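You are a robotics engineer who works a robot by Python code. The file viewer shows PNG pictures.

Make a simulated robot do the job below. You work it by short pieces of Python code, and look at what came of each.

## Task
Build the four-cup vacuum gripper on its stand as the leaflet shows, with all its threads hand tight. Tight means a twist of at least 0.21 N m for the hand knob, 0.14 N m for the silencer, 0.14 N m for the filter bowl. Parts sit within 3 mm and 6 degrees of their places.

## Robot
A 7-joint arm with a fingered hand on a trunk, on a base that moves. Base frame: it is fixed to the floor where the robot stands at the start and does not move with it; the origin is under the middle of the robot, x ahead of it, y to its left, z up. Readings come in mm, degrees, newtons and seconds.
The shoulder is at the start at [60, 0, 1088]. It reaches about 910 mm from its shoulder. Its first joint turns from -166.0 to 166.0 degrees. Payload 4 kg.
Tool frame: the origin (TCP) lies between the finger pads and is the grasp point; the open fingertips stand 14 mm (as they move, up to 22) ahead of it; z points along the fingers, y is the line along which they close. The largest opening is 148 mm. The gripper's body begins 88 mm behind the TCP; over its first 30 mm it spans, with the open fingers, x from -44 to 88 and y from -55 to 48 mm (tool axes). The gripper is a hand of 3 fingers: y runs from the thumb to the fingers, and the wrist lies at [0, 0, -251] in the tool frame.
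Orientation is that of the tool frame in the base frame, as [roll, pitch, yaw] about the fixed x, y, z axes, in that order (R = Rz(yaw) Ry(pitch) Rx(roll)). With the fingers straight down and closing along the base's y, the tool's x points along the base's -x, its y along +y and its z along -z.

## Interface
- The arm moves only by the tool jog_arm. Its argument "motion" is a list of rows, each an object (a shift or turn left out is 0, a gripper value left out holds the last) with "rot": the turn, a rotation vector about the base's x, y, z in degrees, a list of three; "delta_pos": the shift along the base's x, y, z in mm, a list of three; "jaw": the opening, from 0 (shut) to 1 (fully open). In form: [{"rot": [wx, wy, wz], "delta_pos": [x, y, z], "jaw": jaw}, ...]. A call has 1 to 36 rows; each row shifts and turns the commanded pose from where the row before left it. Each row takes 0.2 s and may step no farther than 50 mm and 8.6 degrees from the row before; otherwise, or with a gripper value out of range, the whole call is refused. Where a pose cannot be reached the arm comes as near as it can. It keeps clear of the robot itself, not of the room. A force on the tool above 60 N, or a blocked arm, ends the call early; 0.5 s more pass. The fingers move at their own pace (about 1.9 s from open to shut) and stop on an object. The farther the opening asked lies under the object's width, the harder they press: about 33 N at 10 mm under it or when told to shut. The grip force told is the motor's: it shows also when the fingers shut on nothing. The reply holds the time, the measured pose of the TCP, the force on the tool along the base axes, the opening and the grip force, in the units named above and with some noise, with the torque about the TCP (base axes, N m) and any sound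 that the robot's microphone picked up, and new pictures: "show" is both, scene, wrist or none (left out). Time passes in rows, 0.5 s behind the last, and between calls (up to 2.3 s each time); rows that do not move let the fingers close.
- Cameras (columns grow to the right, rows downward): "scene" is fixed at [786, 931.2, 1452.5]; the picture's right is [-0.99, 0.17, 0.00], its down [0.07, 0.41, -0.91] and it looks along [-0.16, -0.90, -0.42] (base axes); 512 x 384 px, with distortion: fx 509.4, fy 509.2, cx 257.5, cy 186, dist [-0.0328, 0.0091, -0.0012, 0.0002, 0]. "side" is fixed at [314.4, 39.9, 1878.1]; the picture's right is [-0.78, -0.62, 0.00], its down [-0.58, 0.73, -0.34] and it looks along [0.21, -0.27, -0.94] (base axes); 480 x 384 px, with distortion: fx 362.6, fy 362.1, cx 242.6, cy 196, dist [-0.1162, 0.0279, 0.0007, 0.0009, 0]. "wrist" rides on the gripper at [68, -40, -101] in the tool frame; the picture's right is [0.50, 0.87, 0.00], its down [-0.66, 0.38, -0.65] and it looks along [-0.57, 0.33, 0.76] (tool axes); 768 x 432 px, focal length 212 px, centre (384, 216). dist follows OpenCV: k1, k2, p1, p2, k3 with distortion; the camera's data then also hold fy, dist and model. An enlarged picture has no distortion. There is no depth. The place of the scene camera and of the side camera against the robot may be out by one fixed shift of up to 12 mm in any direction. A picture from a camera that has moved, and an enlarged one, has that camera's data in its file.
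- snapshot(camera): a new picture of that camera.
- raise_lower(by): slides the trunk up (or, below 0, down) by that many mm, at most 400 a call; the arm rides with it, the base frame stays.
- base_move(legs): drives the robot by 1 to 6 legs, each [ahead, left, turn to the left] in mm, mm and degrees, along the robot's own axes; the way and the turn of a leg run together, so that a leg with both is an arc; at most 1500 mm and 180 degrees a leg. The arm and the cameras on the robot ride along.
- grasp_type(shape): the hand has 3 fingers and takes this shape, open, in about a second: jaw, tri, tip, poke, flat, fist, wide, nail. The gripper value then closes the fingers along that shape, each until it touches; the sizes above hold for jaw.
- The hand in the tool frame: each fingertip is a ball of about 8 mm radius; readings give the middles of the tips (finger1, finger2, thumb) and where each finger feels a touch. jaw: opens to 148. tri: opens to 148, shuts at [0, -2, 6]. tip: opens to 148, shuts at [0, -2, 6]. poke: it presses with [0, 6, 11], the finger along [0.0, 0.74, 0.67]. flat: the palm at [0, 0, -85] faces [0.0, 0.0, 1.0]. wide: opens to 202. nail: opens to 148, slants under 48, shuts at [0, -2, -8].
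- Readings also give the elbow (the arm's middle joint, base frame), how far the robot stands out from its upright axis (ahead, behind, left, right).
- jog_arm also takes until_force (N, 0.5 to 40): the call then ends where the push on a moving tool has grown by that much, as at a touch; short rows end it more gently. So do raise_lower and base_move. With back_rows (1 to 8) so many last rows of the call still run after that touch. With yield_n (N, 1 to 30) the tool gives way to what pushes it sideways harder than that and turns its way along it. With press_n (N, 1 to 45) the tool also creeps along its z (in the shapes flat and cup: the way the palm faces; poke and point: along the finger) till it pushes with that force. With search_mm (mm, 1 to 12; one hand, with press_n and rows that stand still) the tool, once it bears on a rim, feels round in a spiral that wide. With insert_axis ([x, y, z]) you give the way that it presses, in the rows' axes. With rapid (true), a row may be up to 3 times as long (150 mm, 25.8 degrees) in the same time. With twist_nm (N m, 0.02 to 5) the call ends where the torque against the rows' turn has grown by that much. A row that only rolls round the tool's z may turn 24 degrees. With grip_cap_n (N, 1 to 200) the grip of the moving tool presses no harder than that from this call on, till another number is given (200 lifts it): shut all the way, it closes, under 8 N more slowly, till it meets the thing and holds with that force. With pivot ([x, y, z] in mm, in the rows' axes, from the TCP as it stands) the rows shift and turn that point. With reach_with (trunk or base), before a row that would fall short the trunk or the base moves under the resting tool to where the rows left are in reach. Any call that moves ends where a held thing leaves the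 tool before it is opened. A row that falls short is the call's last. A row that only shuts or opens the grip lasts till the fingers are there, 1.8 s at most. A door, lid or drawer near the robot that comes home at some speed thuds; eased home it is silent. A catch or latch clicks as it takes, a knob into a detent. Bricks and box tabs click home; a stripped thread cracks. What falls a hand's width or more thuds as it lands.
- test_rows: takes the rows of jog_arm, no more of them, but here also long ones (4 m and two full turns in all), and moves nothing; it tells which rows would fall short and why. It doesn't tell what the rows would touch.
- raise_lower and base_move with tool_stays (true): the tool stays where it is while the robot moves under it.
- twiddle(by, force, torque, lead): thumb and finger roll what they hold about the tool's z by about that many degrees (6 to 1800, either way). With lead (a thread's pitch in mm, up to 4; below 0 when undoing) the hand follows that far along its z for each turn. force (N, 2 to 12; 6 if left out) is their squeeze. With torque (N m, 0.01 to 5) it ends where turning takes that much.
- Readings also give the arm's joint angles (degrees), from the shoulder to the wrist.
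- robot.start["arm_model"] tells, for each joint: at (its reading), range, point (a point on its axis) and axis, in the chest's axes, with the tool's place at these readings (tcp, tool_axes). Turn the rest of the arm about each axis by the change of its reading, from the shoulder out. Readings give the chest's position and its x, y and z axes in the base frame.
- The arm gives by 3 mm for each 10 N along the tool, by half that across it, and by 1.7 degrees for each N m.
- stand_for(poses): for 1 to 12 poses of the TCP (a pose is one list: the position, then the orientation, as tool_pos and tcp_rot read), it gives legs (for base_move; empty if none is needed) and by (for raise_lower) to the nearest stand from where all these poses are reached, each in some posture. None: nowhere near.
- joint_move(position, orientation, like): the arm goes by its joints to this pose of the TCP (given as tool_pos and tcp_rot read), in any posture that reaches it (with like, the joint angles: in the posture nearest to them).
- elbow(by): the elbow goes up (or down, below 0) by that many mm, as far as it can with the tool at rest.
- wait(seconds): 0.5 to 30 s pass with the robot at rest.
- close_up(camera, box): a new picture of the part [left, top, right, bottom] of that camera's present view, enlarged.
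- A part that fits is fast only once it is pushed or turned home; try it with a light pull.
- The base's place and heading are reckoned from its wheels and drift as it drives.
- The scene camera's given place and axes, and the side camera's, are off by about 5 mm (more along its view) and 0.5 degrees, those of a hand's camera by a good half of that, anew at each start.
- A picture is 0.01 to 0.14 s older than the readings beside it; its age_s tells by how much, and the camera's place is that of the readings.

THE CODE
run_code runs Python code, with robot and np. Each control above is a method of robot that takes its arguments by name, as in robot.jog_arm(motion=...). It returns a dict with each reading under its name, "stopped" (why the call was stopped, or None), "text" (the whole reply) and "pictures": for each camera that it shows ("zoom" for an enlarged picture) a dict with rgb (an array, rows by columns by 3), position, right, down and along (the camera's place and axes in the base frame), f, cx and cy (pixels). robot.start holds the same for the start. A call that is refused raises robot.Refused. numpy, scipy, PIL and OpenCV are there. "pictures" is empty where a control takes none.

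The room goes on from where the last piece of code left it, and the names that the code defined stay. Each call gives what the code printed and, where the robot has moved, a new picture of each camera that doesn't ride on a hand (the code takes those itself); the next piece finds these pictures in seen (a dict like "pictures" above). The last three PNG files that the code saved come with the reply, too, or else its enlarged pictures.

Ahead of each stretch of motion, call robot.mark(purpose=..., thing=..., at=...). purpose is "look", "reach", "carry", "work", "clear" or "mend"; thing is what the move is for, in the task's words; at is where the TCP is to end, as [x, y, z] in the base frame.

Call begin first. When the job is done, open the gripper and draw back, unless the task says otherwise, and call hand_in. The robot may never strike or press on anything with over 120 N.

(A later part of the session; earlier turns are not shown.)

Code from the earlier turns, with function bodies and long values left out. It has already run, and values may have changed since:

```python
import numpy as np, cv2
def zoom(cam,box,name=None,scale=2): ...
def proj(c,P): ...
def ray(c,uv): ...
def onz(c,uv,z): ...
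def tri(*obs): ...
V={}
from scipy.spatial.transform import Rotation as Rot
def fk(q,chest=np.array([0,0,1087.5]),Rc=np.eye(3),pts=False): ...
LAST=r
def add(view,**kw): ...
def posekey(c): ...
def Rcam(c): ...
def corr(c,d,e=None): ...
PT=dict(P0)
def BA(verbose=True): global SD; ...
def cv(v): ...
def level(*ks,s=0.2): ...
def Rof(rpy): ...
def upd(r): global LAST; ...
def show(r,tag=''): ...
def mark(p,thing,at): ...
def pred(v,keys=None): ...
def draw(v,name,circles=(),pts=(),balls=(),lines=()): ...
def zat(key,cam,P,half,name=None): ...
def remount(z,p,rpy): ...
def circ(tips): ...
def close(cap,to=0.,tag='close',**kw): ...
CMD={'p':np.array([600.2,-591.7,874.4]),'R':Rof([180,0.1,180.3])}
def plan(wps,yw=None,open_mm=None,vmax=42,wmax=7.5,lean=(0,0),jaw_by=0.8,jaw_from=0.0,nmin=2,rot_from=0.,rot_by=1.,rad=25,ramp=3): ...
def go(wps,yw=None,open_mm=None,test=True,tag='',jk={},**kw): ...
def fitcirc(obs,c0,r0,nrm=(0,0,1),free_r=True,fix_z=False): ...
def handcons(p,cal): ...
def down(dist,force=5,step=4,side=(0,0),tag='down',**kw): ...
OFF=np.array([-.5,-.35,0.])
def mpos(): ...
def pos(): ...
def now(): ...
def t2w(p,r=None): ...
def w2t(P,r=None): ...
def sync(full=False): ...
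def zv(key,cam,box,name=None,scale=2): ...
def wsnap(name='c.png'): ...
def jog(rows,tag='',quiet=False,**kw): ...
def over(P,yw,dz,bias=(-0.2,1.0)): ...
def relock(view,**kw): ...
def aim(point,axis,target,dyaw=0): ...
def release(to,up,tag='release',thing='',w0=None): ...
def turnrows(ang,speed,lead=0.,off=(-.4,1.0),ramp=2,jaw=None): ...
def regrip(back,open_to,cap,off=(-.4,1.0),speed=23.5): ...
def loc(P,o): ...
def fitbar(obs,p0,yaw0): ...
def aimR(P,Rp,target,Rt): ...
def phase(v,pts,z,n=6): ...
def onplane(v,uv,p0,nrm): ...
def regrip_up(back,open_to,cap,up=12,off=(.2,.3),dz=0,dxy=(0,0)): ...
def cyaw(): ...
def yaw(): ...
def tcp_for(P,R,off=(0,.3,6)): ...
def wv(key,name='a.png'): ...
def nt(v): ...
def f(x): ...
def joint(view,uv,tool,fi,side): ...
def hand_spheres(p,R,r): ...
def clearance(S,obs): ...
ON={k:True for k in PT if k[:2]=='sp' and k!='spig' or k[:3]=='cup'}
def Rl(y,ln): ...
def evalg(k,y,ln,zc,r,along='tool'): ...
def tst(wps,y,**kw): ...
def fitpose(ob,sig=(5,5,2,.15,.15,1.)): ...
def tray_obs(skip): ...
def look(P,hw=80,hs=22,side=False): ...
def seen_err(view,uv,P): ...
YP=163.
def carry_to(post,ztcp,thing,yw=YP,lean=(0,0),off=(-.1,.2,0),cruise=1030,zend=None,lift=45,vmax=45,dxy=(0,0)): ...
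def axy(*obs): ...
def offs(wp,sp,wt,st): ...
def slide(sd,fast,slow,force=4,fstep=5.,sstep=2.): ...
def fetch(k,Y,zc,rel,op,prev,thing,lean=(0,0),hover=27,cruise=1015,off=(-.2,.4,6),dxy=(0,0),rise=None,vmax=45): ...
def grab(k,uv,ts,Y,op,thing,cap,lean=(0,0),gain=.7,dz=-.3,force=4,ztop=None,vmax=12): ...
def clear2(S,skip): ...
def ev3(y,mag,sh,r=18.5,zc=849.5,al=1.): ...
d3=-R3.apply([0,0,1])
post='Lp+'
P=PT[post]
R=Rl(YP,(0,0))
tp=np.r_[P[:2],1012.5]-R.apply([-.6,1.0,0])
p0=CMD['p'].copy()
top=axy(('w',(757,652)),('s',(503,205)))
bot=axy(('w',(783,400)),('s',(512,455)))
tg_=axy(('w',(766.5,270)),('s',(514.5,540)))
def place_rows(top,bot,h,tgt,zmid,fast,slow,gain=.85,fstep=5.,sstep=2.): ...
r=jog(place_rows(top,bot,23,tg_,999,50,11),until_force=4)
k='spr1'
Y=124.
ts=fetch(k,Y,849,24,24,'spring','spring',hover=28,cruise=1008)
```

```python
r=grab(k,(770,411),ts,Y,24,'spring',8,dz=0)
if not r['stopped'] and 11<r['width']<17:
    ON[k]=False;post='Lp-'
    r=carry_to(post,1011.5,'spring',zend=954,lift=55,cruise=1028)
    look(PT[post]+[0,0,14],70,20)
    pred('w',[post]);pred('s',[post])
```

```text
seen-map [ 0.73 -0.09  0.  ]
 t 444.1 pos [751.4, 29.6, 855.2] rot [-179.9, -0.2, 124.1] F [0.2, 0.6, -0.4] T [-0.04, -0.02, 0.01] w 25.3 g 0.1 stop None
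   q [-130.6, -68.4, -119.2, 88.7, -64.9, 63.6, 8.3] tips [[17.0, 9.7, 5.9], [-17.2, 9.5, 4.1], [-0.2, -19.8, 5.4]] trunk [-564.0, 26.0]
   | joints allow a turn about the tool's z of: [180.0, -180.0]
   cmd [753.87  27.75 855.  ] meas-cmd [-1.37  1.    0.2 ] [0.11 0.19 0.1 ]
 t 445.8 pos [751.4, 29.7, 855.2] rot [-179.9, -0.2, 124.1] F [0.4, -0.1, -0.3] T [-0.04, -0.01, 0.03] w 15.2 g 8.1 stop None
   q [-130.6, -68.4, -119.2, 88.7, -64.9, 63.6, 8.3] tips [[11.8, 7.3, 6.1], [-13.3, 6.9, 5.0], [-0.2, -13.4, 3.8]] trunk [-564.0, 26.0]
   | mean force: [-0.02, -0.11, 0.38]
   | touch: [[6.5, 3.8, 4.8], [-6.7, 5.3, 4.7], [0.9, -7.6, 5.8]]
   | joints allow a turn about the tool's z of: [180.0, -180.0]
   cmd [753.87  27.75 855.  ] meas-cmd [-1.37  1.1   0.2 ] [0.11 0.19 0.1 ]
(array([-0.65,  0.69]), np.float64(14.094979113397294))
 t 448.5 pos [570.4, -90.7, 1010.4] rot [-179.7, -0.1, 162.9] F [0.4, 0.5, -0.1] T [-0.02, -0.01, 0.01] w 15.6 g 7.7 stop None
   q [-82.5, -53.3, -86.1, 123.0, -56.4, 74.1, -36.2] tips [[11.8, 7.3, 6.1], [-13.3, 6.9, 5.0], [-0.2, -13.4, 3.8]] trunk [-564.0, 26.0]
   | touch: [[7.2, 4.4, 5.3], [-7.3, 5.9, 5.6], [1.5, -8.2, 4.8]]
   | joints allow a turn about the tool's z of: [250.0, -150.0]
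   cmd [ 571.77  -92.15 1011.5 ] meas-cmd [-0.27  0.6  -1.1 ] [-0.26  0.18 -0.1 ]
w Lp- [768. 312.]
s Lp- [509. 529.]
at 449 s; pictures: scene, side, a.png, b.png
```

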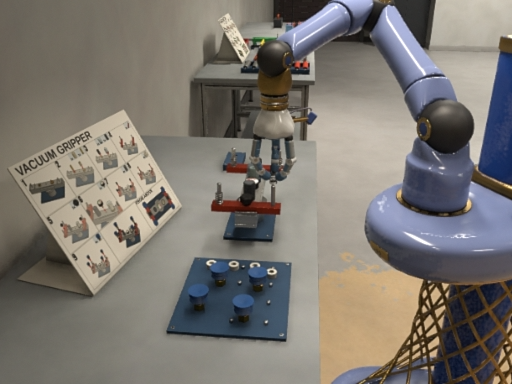

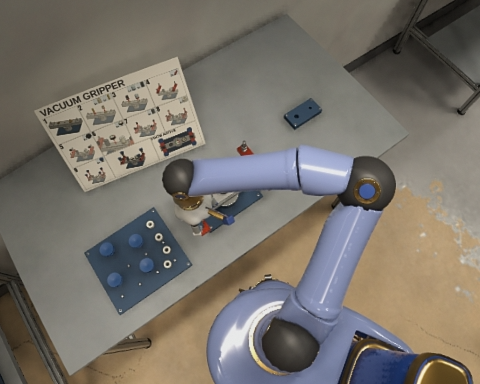

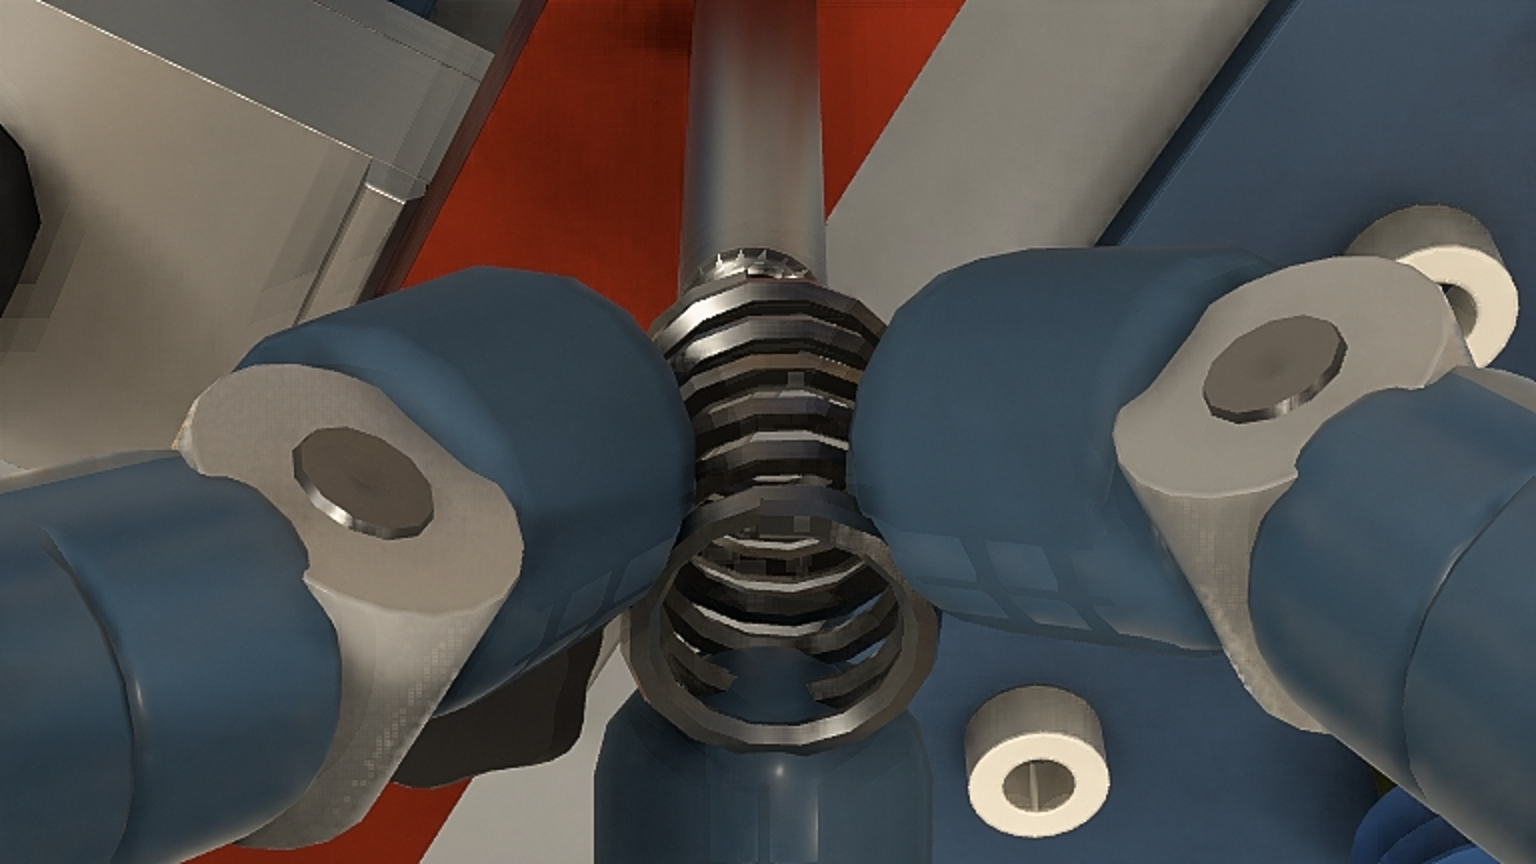

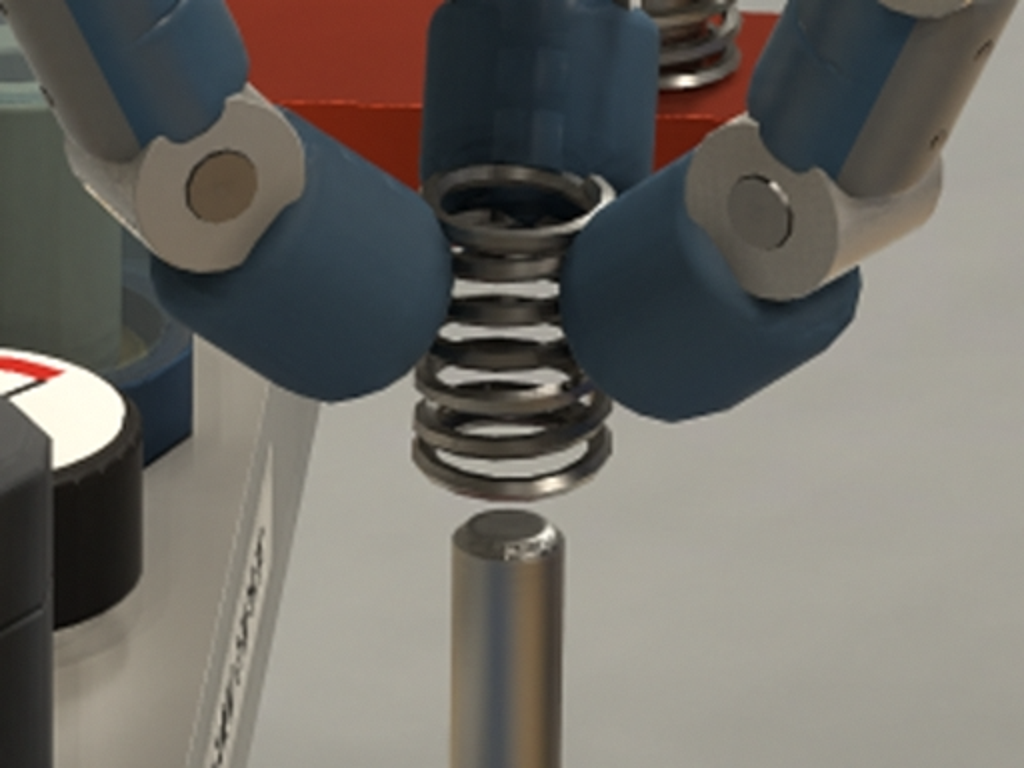

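```python
sd=offs((771,375),(512,455),(753.5,255),(508,540))
r=slide(sd*.85,50,11,force=4)
look(np.r_[PT[post][:2],950],90,22)
def evs(k,y,ztcp,r):
    R=Rl(y,(0,0));p=np.r_[PT[k][:2],ztcp]
    return min((clear2(hand_spheres(p+[0,0,h],R,r),k) for h in (0,5,10,15,20,25,30,35)),key=lambda x:x[0])
for kk in ['sp1','sp2','sp3','sp4']:
    print(kk,[(y,)+evs(kk,y,846.3,21) for y in range(100,220,6)])
```

```text
part [571.78 -91.81] target [571.78 -93.  ] move [ 0.  -1.2] part-cmd [0.   0.34]
 t 452.5 pos [569.9, -92.7, 954.1] rot [-179.8, 0.2, 163.0] F [1.3, 0.0, 2.9] T [-0.01, 0.01, 0.0] w 15.7 g 8.2 stop stopped in row 17: the force on the tool changed by as much as was asked; the commanded pose now lies on the row's line, as far along as the tool got
   q [-85.6, -55.9, -94.8, 126.5, -64.0, 67.2, -32.8] tips [[12.3, 6.7, 5.3], [-13.3, 6.9, 5.0], [-0.2, -13.4, 3.8]] trunk [-564.0, 26.0]
   | touch: [[6.8, 5.2, 5.2], [-7.5, 5.0, 5.4], [0.8, -8.2, 5.2]]
   | joints allow a turn about the tool's z of: [240.0, -140.0]
   | stopped in row 17: the force on the tool changed by as much as was asked; the commanded pose now lies on the row's line, as far along as the tool got
   cmd [571.77 -93.16 954.1 ] meas-cmd [-0.77 -0.39  0.  ] [-0.25 -0.13 -0.  ]
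sp1 [(100, 3.1, 'sp2'), (106, 2.6, 'cup1'), (112, -0.9, 'cup1'), (118, -3.6, 'cup1'), (124, -5.3, 'cup1'), (130, -5.8, 'cup1'), (136, -5.4, 'cup1'), (142, -4.0, 'cup1'), (148, -1.5, 'cup1'), (154, 1.9, 'cup1'), (160, 5.9, 'cup1'), (166, 5.3, 'sp2'), (172, 2.5, 'sp2'), (178, 0.3, 'sp2'), (184, -1.5, 'sp2'), (190, -2.5, 'sp2'), (196, -2.7, 'sp2'), (202, -2.3, 'sp2'), (208, -1.2, 'sp2'), (214, 0.7, 'sp2')]
sp2 [(100, -5.3, 'cup1'), (106, -2.6, 'cup1'), (112, -0.4, 'pin4'), (118, 0.3, 'sp1'), (124, -1.5, 'sp1'), (130, -2.5, 'sp1'), (136, -2.7, 'sp1'), (142, -2.3, 'sp1'), (148, -1.2, 'sp1'), (154, 0.7, 'sp1'), (160, 1.9, 'pin4'), (166, -0.2, 'pin4'), (172, -2.1, 'pin4'), (178, -4.0, 'pin4'), (184, -5.6, 'pin4'), (190, -6.6, 'pin4'), (196, -6.9, 'pin4'), (202, -6.9, 'pin4'), (208, -7.1, 'cup1'), (214, -6.4, 'cup1')]
sp3 [(100, -0.9, 'pin4'), (106, -3.2, 'pin4'), (112, -5.3, 'pin4'), (118, -6.7, 'pin4'), (124, -6.9, 'pin4'), (130, -6.9, 'pin4'), (136, -6.9, 'pin4'), (142, -6.0, 'pin4'), (148, -4.1, 'pin4'), (154, -5.2, 'sp4'), (160, -6.3, 'sp4'), (166, -6.7, 'sp4'), (172, -6.4, 'sp4'), (178, -5.3, 'sp4'), (184, -3.6, 'sp4'), (190, -1.5, 'sp4'), (196, -1.3, 'pin0'), (202, -1.3, 'pin0'), (208, -0.5, 'pin0'), (214, 0.9, 'pin0')]
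sp4 [(100, -7.2, 'cup2'), (106, -6.7, 'sp3'), (112, -6.4, 'sp3'), (118, -5.3, 'sp3'), (124, -3.6, 'sp3'), (130, -1.5, 'sp3'), (136, -2.6, 'pin0'), (142, -4.6, 'pin0'), (148, -6.2, 'pin0'), (154, -6.9, 'pin0'), (160, -6.9, 'pin0'), (166, -6.9, 'pin0'), (172, -6.9, 'pin0'), (178, -8.0, 'cup2'), (184, -9.1, 'cup2'), (190, -9.1, 'cup2'), (196, -10.6, 'cup2'), (202, -10.4, 'cup2'), (208, -9.1, 'cup2'), (214, -9.1, 'cup2')]
at 452 s; pictures: scene, side, a.png, b.png
```

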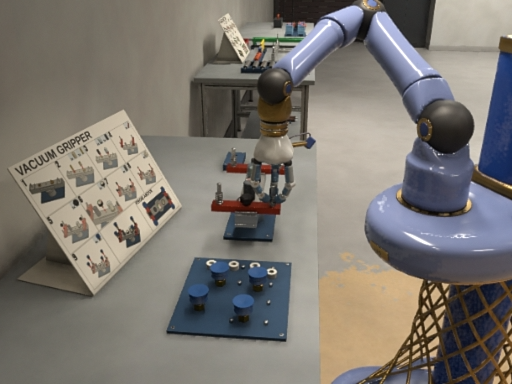

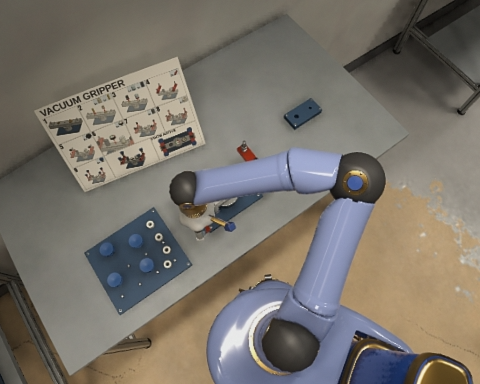

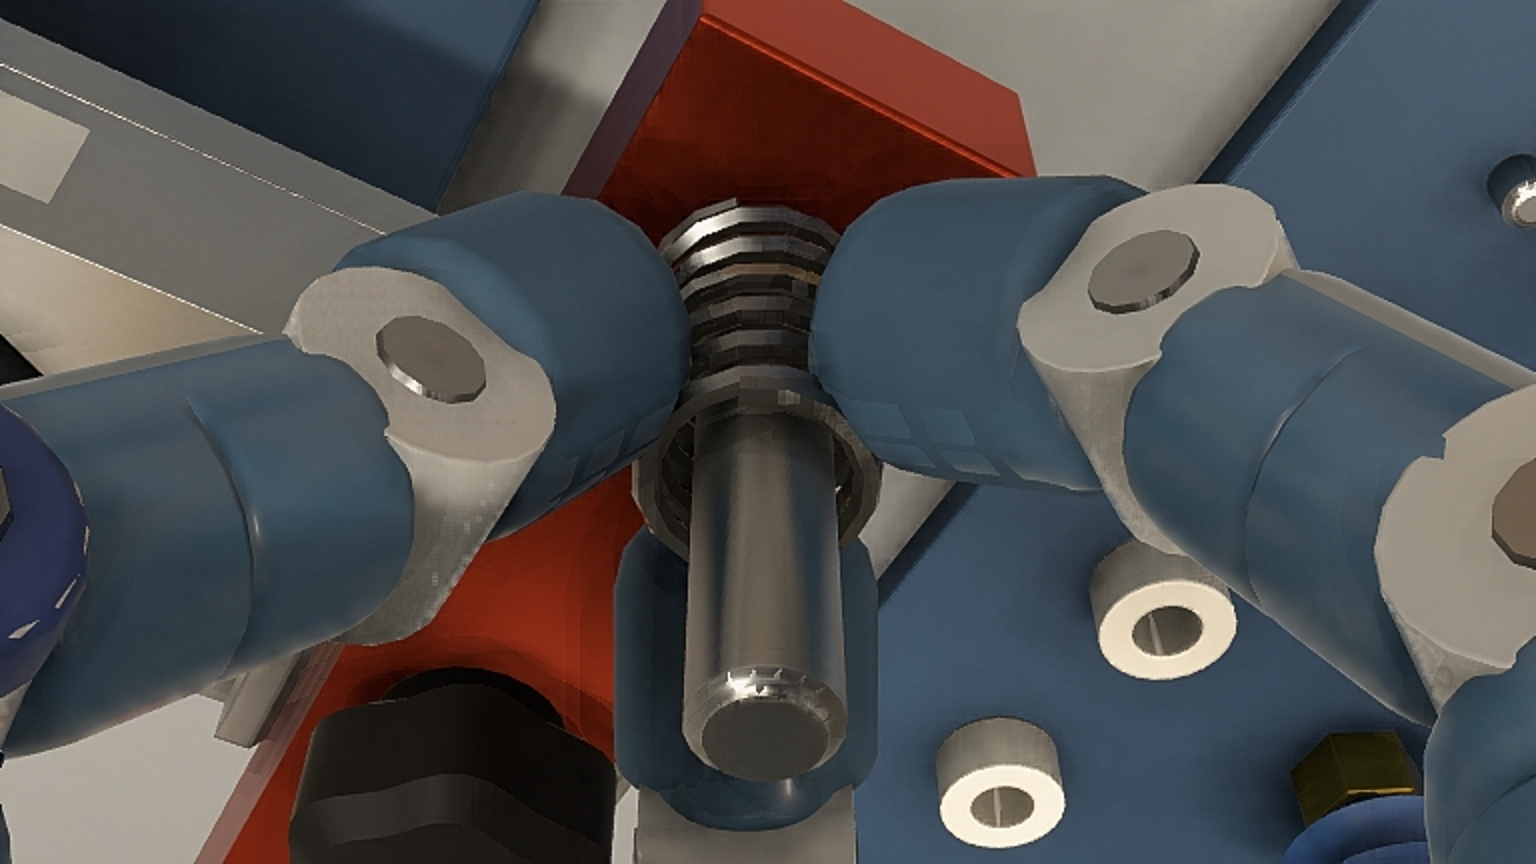

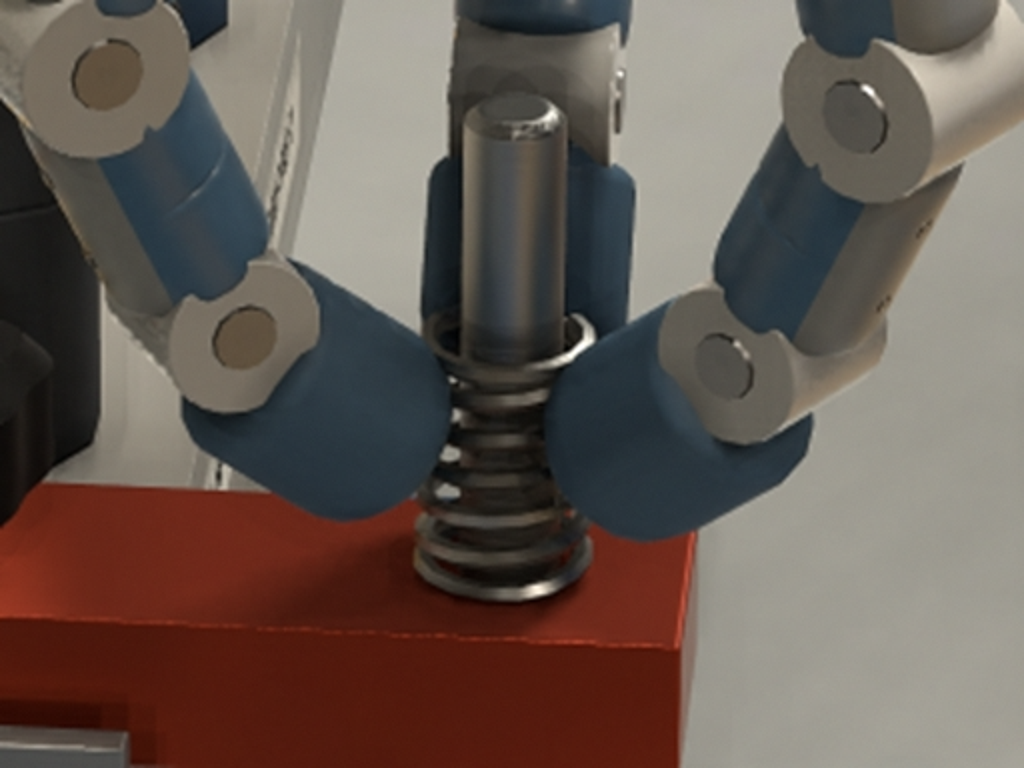

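```python
ON0=dict(ON)
for kk in ['sp1','sp2','sp3','sp4']:
    res=[(y,)+evs(kk,y,845.2,20) for y in range(90,222,3)]
    print(kk,[x for x in res if x[1]>-1]);ON[kk]=False
ON.update(ON0)
kk='sp4';print(kk,[x for x in [(y,)+evs(kk,y,845.2,20) for y in range(90,222,3)] if x[1]>-2])
ON['sp4']=False;ON['sp2']=False;ON['sp1']=False
kk='sp3';print(kk,[x for x in [(y,)+evs(kk,y,845.2,20) for y in range(90,222,3)] if x[1]>-1])
ON.update(ON0)
```

```text
sp1 [(90, -0.5, 'sp2'), (93, 0.4, 'sp2'), (96, 1.5, 'sp2'), (99, 2.7, 'sp2'), (102, 4.0, 'sp2'), (105, 3.5, 'cup1'), (108, 1.6, 'cup1'), (111, -0.1, 'cup1'), (150, -0.2, 'cup1'), (153, 1.5, 'cup1'), (156, 3.4, 'cup1'), (159, 5.4, 'cup1'), (162, 7.2, 'sp2'), (165, 5.8, 'sp2'), (168, 4.4, 'sp2'), (171, 3.0, 'sp2'), (174, 1.8, 'sp2'), (177, 0.7, 'sp2'), (180, -0.3, 'sp2'), (210, -0.5, 'sp2'), (213, 0.4, 'sp2'), (216, 1.5, 'sp2'), (219, 2.7, 'sp2')]
sp2 [(114, -0.6, 'pin4'), (117, 0.5, 'pin4'), (120, 1.5, 'pin4'), (123, 2.5, 'pin4'), (126, 3.6, 'pin4'), (129, 4.6, 'pin4'), (132, 5.6, 'pin4'), (135, 6.6, 'pin4'), (138, 7.6, 'pin4'), (141, 7.5, 'pin4'), (144, 6.5, 'pin4'), (147, 5.5, 'pin4'), (150, 4.5, 'pin4'), (153, 3.5, 'pin4'), (156, 2.5, 'pin4'), (159, 1.4, 'pin4'), (162, 0.4, 'pin4'), (165, -0.6, 'pin4')]
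sp3 [(90, -0.1, 'pin0'), (93, 0.6, 'pin0'), (96, 0.3, 'pin4'), (99, -0.9, 'pin4'), (192, -0.9, 'sp4'), (207, -0.7, 'pin0'), (210, -0.1, 'pin0'), (213, 0.6, 'pin0'), (216, 0.3, 'pin4'), (219, -0.9, 'pin4')]
sp4 [(120, -0.4, 'pin1'), (123, 0.5, 'pin1'), (126, 0.4, 'pin0'), (129, -0.7, 'pin0')]
sp4 [(132, -1.8, 'pin0')]
sp3 [(90, -0.1, 'pin0'), (93, 0.6, 'pin0'), (96, 0.3, 'pin4'), (99, -0.9, 'pin4'), (159, -0.3, 'pin4'), (162, 0.9, 'pin4'), (165, 2.1, 'pin4'), (168, 3.2, 'pin4'), (171, 4.4, 'pin4'), (174, 4.4, 'pin0'), (177, 3.2, 'pin0'), (180, 2.1, 'pin0'), (183, 1.2, 'pin0'), (186, 0.3, 'pin0'), (189, -0.4, 'pin0'), (192, -0.9, 'pin0'), (207, -0.7, 'pin0'), (210, -0.1, 'pin0'), (213, 0.6, 'pin0'), (216, 0.3, 'pin4'), (219, -0.9, 'pin4')]
at 452 s; pictures: none, as the robot has not moved
```

```python
k='sp1';Y=163.
ts=fetch(k,Y,839.2,24,28,'spring','spacer',hover=24,cruise=1008)
look(PT[k]+[0,0,5],110,25)
pred('w',[k,'cup1','sp2','tr_s1']);pred('s',[k])
```

```text
off [569.7, -91.1, 995.4] [0.0, -1.0, 0.1] 23.4 None
 t 456.6 pos [722.0, -10.0, 867.2] rot [-179.7, 0.2, 163.0] F [-0.3, -0.3, 0.1] T [0.02, 0.0, 0.02] w 26.3 g 0.1 stop None
   q [-120.5, -68.6, -113.2, 97.1, -70.0, 66.0, -29.2] tips [[19.5, 10.0, 6.2], [-18.4, 10.3, 6.2], [-0.1, -21.9, 5.5]] trunk [-564.0, 26.0]
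   | joints allow a turn about the tool's z of: [220.0, -140.0]
   cmd [723.27 -12.22 869.2 ] meas-cmd [-0.17  1.37 -2.  ] [-0.35 -0.1  -0.  ]
w sp1 [768. 404.]
w cup1 [1531.  622.]
w tr_s1 [397. 484.]
s sp1 [513. 422.]
at 457 s; pictures: scene, side, a.png, b.png
```

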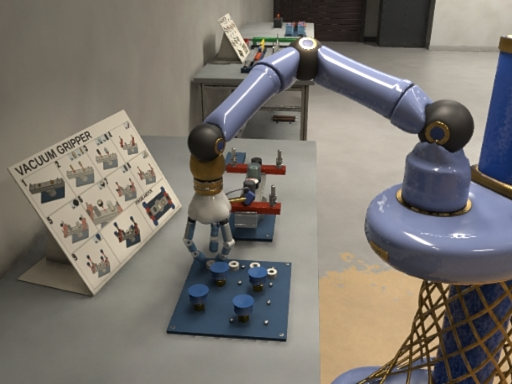

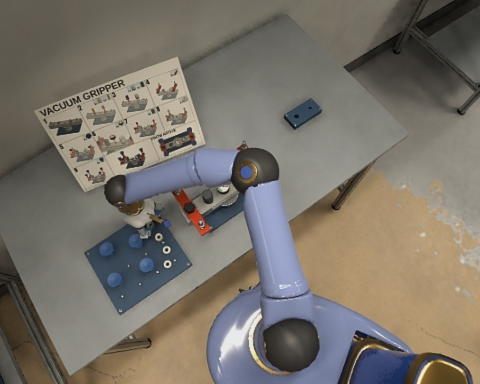

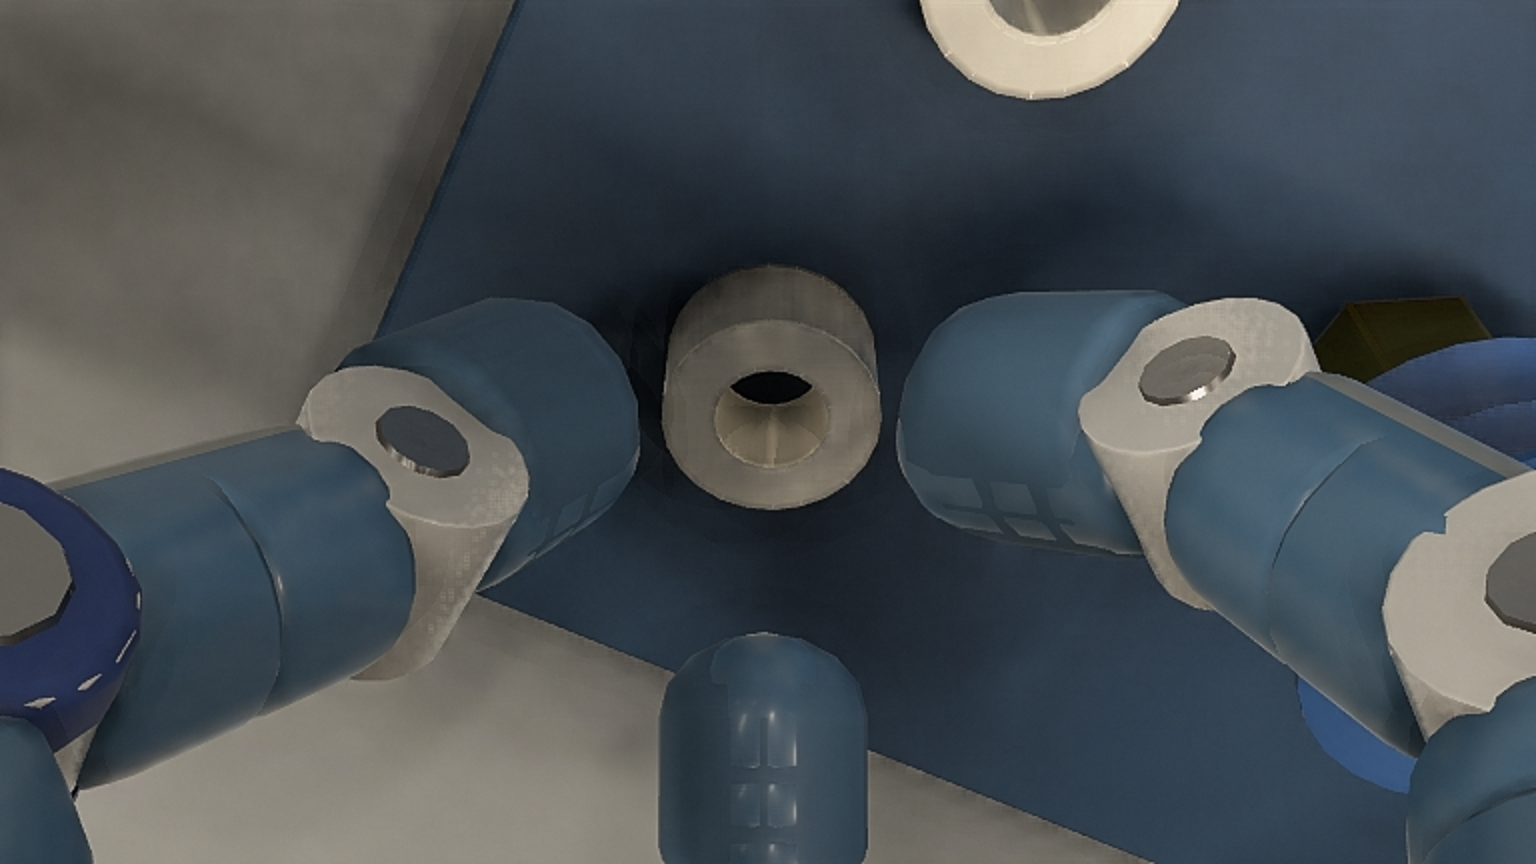

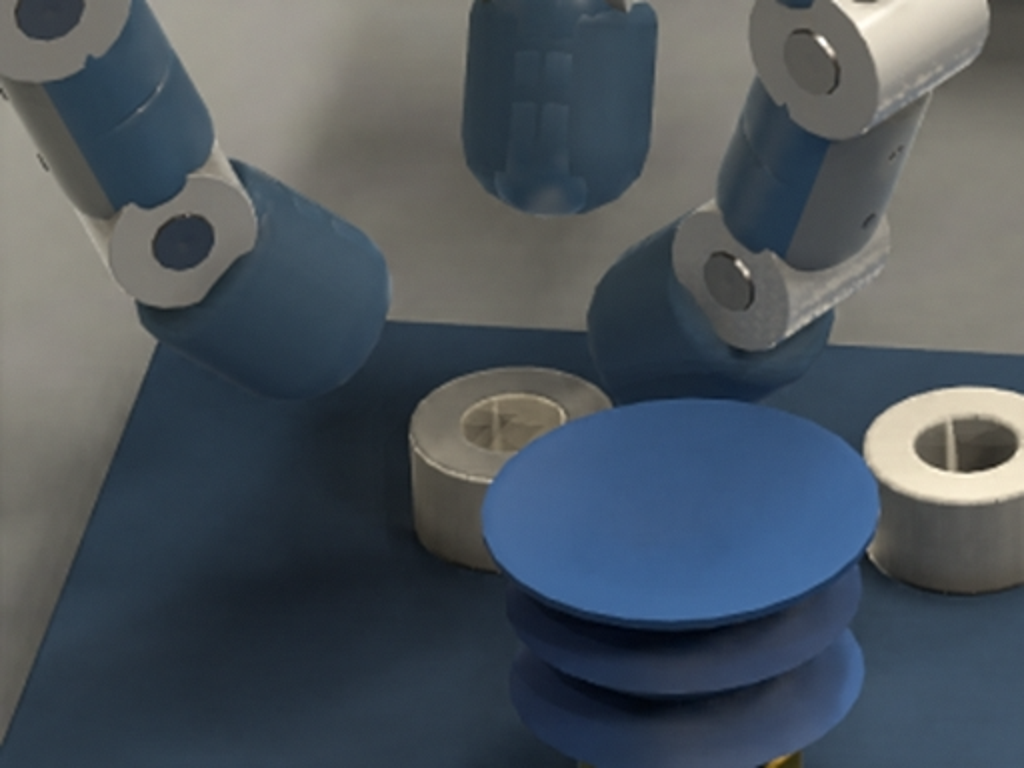

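```python
def pos():
    d=mpos()-OFF-CMD['p']
    return np.r_[CMD['p'][:2]+.4*d[:2],mpos()[2]-.2] if np.linalg.norm(d[:2])<3.5 else mpos()-OFF
def grab_low(k,uv,ts,op,thing,cap,zt=843.6,gain=.7):
    c=V['w'];remount(c,pos(),LAST['tcp_rot'])
    e=seen_err('w',uv,PT[k])+(CMD['p']-pos())*[1,1,0]
    d=np.r_[(ts+gain*e)[:2]-CMD['p'][:2],zt-mpos()[2]]
    mark('reach',thing,CMD['p']+d)
    h=-d[2]-4;n=int(np.ceil(h/5))
    rows=[{'delta_pos':[float(d[0]/2*(i<2)),float(d[1]/2*(i<2)),float(-h/n)]} for i in range(n)]+[{'delta_pos':[0,0,-1.34]}]*3
    r=jog(rows,until_force=3)
    if mpos()[2]>846.6: print('stopped high');return r
    r=jog([{'jaw':0.}]*3,grip_cap_n=cap);print(circ(r['fingertips']));return r
r=grab_low(k,(772,417),ts,28,'spacer',8)
look(PT[k]+[0,0,-2],80,25)
```

```text
seen-map [0.34 0.62 0.  ]
 t 458.2 pos [722.5, -11.5, 845.0] rot [-179.8, 0.2, 163.0] F [0.1, 0.1, -0.4] T [0.01, -0.01, -0.02] w 26.3 g 0.0 stop None
   q [-121.4, -70.6, -115.1, 96.6, -71.9, 64.3, -28.6] tips [[19.5, 10.0, 6.2], [-18.4, 10.3, 6.2], [-0.1, -21.9, 5.5]] trunk [-564.0, 26.0]
   | joints allow a turn about the tool's z of: [220.0, -140.0]
   cmd [723.56 -12.17 845.58] meas-cmd [ 0.04 -0.18 -0.58] [-0.25 -0.13 -0.  ]
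 t 459.6 pos [722.4, -11.5, 845.1] rot [-179.8, 0.2, 163.0] F [0.3, 0.3, 0.2] T [-0.01, 0.05, 0.0] w 16.8 g 7.8 stop None
   q [-121.4, -70.5, -115.1, 96.6, -71.9, 64.3, -28.6] tips [[14.7, 9.0, 5.1], [-14.3, 7.0, 6.5], [-0.3, -15.3, 5.8]] trunk [-564.0, 26.0]
   | mean force: [0.0, 0.08, 0.39]
   | touch: [[10.2, 5.6, 4.2], [-7.7, 5.2, 6.2], [0.1, -8.3, 6.3]]
   | joints allow a turn about the tool's z of: [220.0, -140.0]
   cmd [723.56 -12.17 845.58] meas-cmd [-0.06 -0.18 -0.48] [-0.25 -0.13 -0.  ]
(array([0.69, 0.87]), np.float64(16.197740485507378))
at 460 s; pictures: scene, side, a.png, b.png
```

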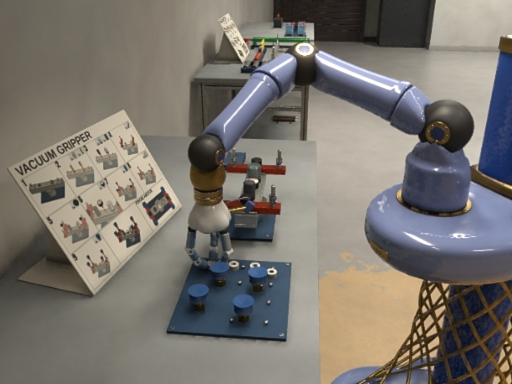

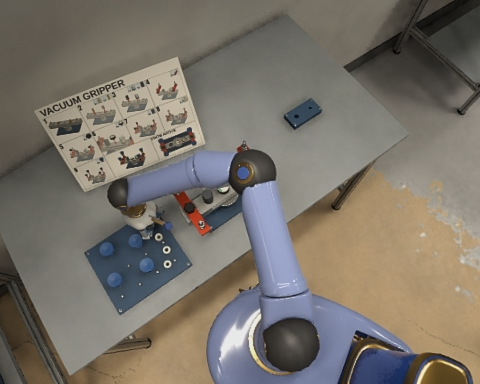

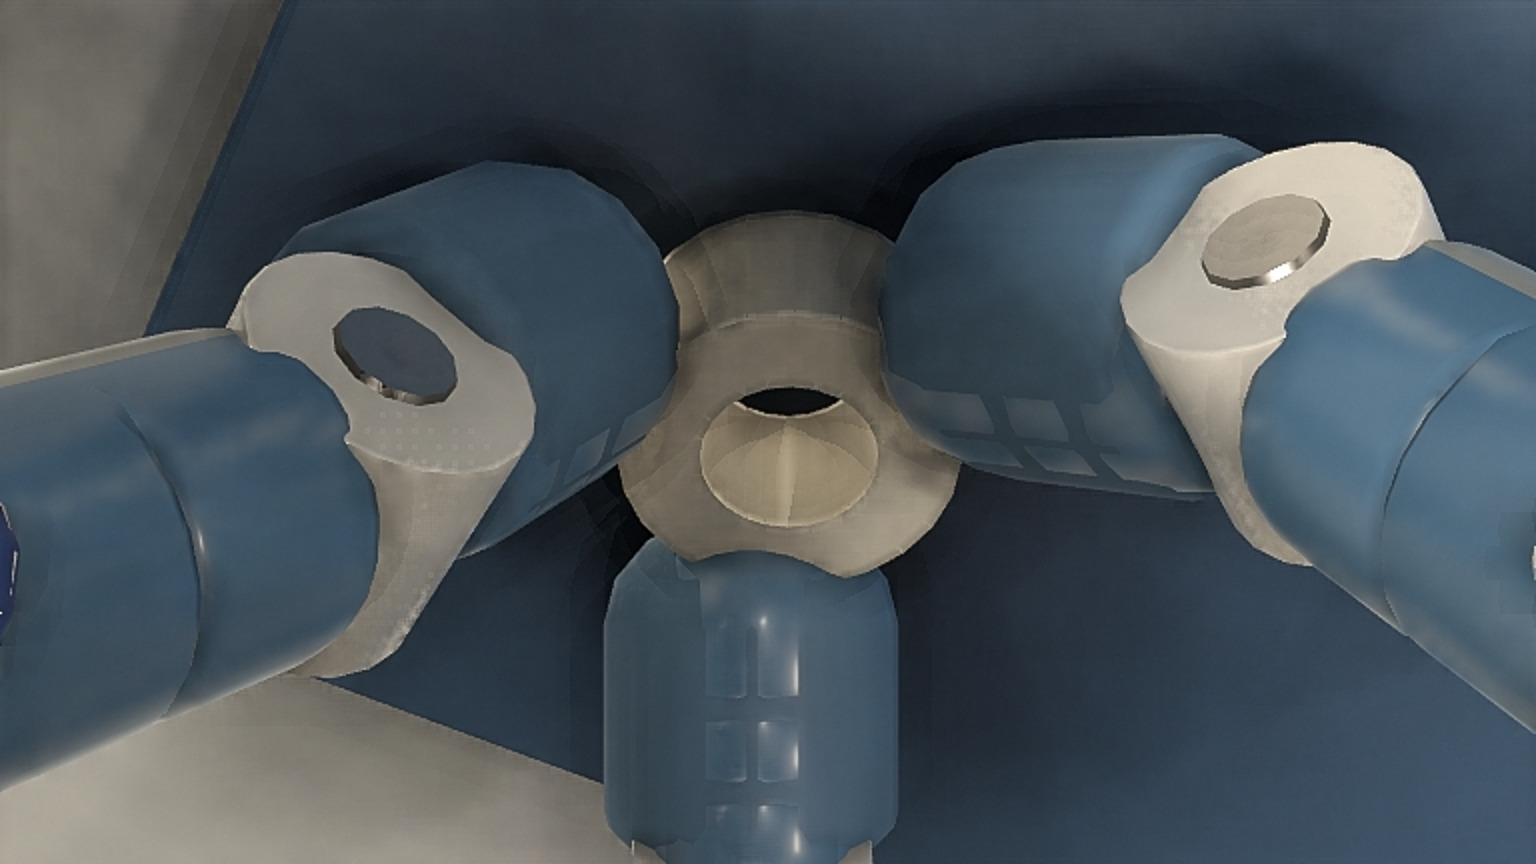

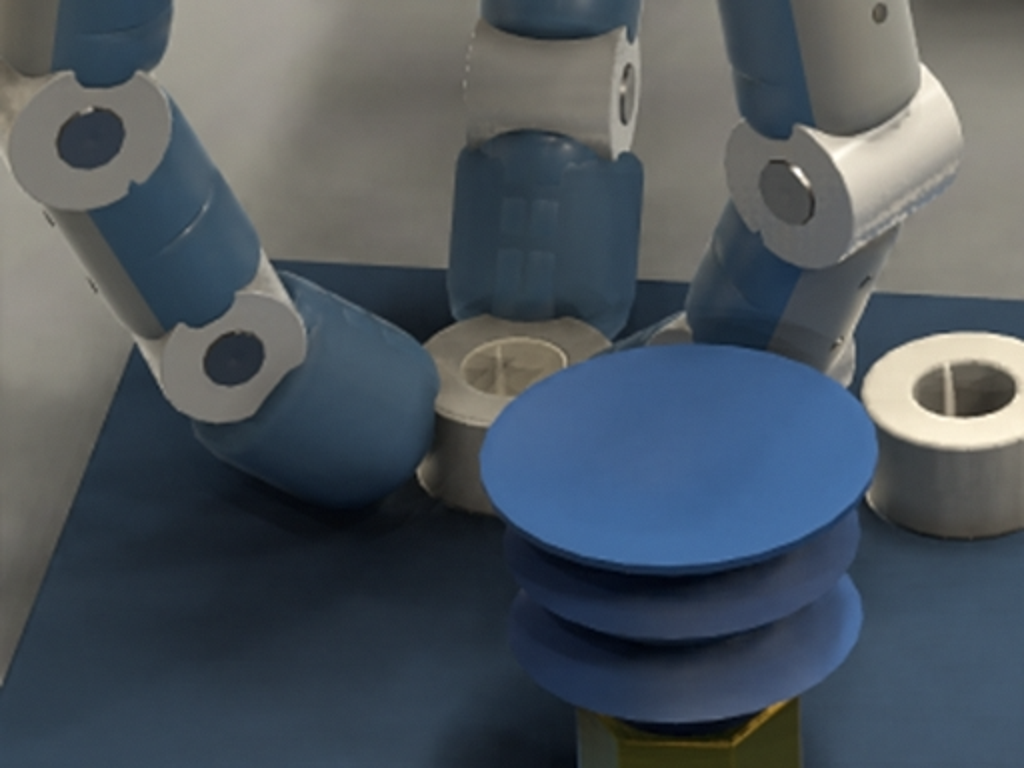

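```python
def inhand(uv,ztop):
    c=V['w'];p,rpy=c['tool'];P=onz(cv('w'),uv,ztop);o=Rof(rpy).inv().apply(P-p);print('in hand',np.round(o,2));return o
o=inhand((790,456),842.1)
ON[k]=False;post='Rp-'
DXY={'Rp-':(1.2,0.),'Rp+':(1.8,-.9),'Lp+':(0,0),'Lp-':(.3,-.7)}
r=carry_to(post,1001.5,'spacer',zend=970,lift=50,cruise=1020,off=(o[0],o[1],0),dxy=DXY[post])
look(PT[post]+[0,0,12],60,16)
pred('w',[post]);pred('s',[post])
```

```text
in hand [0.43 1.76 2.79]
 t 463.0 pos [509.2, -315.3, 1000.7] rot [180.0, 0.1, 163.0] F [0.3, -0.5, 0.3] T [0.02, -0.02, -0.02] w 16.8 g 7.9 stop None
   q [-59.9, -60.5, -91.8, 108.6, -62.2, 79.4, -72.7] tips [[14.7, 9.0, 5.1], [-12.8, 7.9, 5.9], [0.6, -14.8, 5.2]] trunk [-564.0, 26.0]
   | touch: [[10.1, 7.3, 5.0], [-8.2, 5.3, 5.6], [1.3, -9.1, 4.9]]
   | joints allow a turn about the tool's z of: [280.0, -100.0]
   cmd [ 511.12 -314.99 1001.5 ] meas-cmd [-0.82 -1.16 -0.8 ] [-0.03 -0.1   0.  ]
w Rp- [764. 298.]
s Rp- [510. 514.]
at 463 s; pictures: scene, side, a.png, b.png
```

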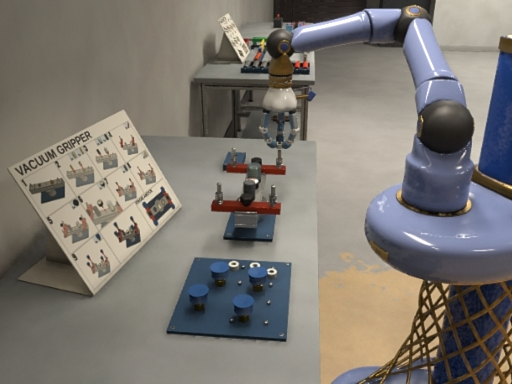

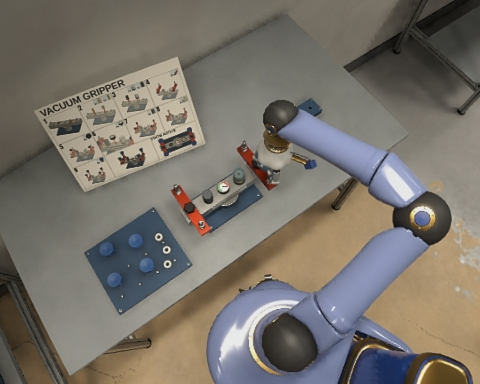

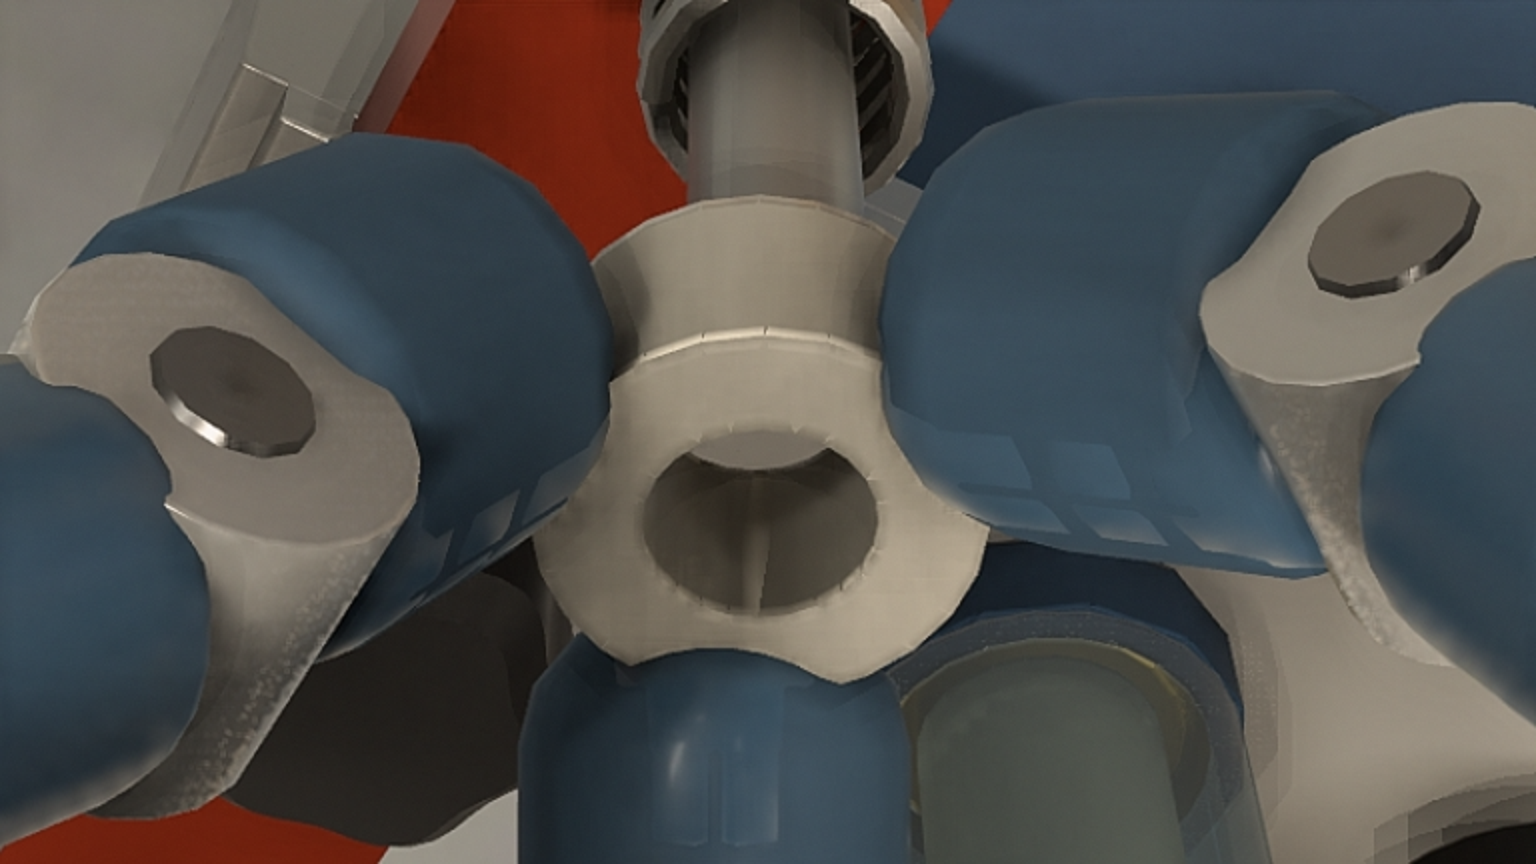

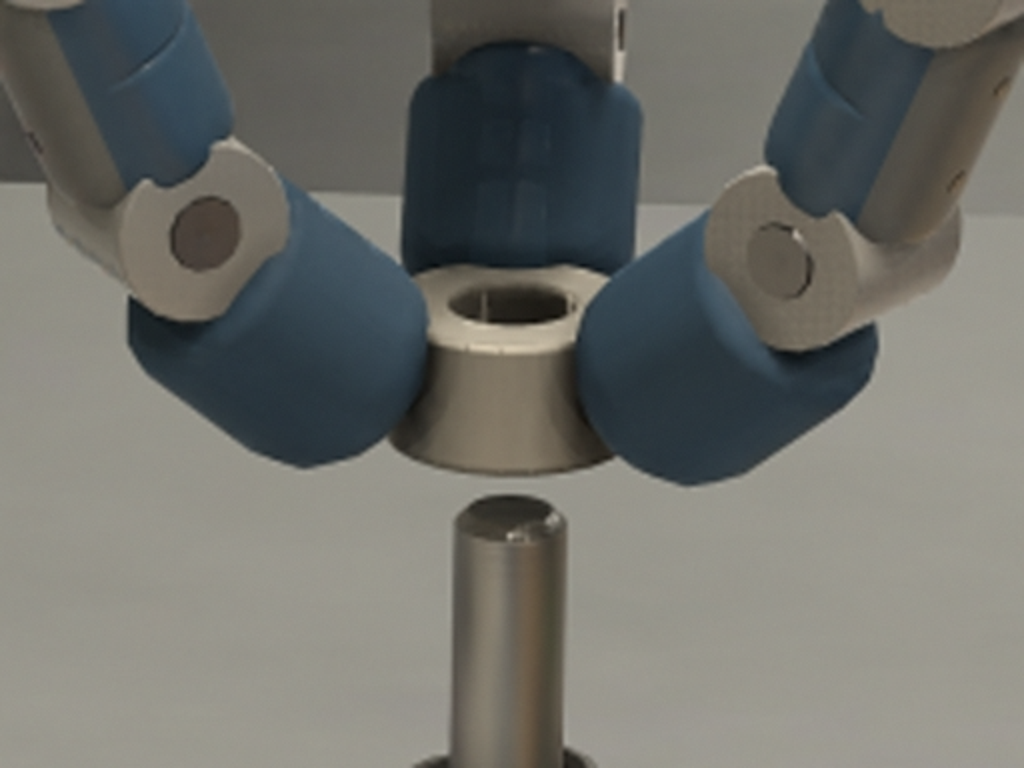

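```python
sd=offs((761,500),(512.5,304),(774.5,190),(510.5,535))
r=slide(sd*.8,24,11,force=4,fstep=3.5)
look(np.r_[PT[post][:2],962],80,18)
```

```text
part [ 510.1  -313.61] target [ 510.16 -312.37] move [0.06 1.25] part-cmd [-1.02  1.38]
 t 466.5 pos [509.6, -312.5, 969.8] rot [-179.9, 0.2, 162.8] F [0.1, 0.4, 1.8] T [0.0, -0.03, -0.02] w 17.8 g 7.9 stop stopped in row 14: the force on the tool changed by as much as was asked; the commanded pose now lies on the row's line, as far along as the tool got
   q [-60.7, -62.8, -94.7, 110.7, -65.8, 76.7, -70.6] tips [[14.7, 9.0, 5.1], [-13.2, 8.0, 4.9], [0.6, -14.8, 5.2]] trunk [-564.0, 26.0]
   | touch: [[10.1, 6.1, 4.5], [-8.6, 5.9, 4.6], [0.3, -8.8, 4.5]]
   | joints allow a turn about the tool's z of: [270.0, -100.0]
   | stopped in row 14: the force on the tool changed by as much as was asked; the commanded pose now lies on the row's line, as far along as the tool got
   cmd [ 511.17 -314.    969.8 ] meas-cmd [-0.47  0.65  0.  ] [-0.15 -0.16 -0.2 ]
at 466 s; pictures: scene, side, a.png, b.png
```

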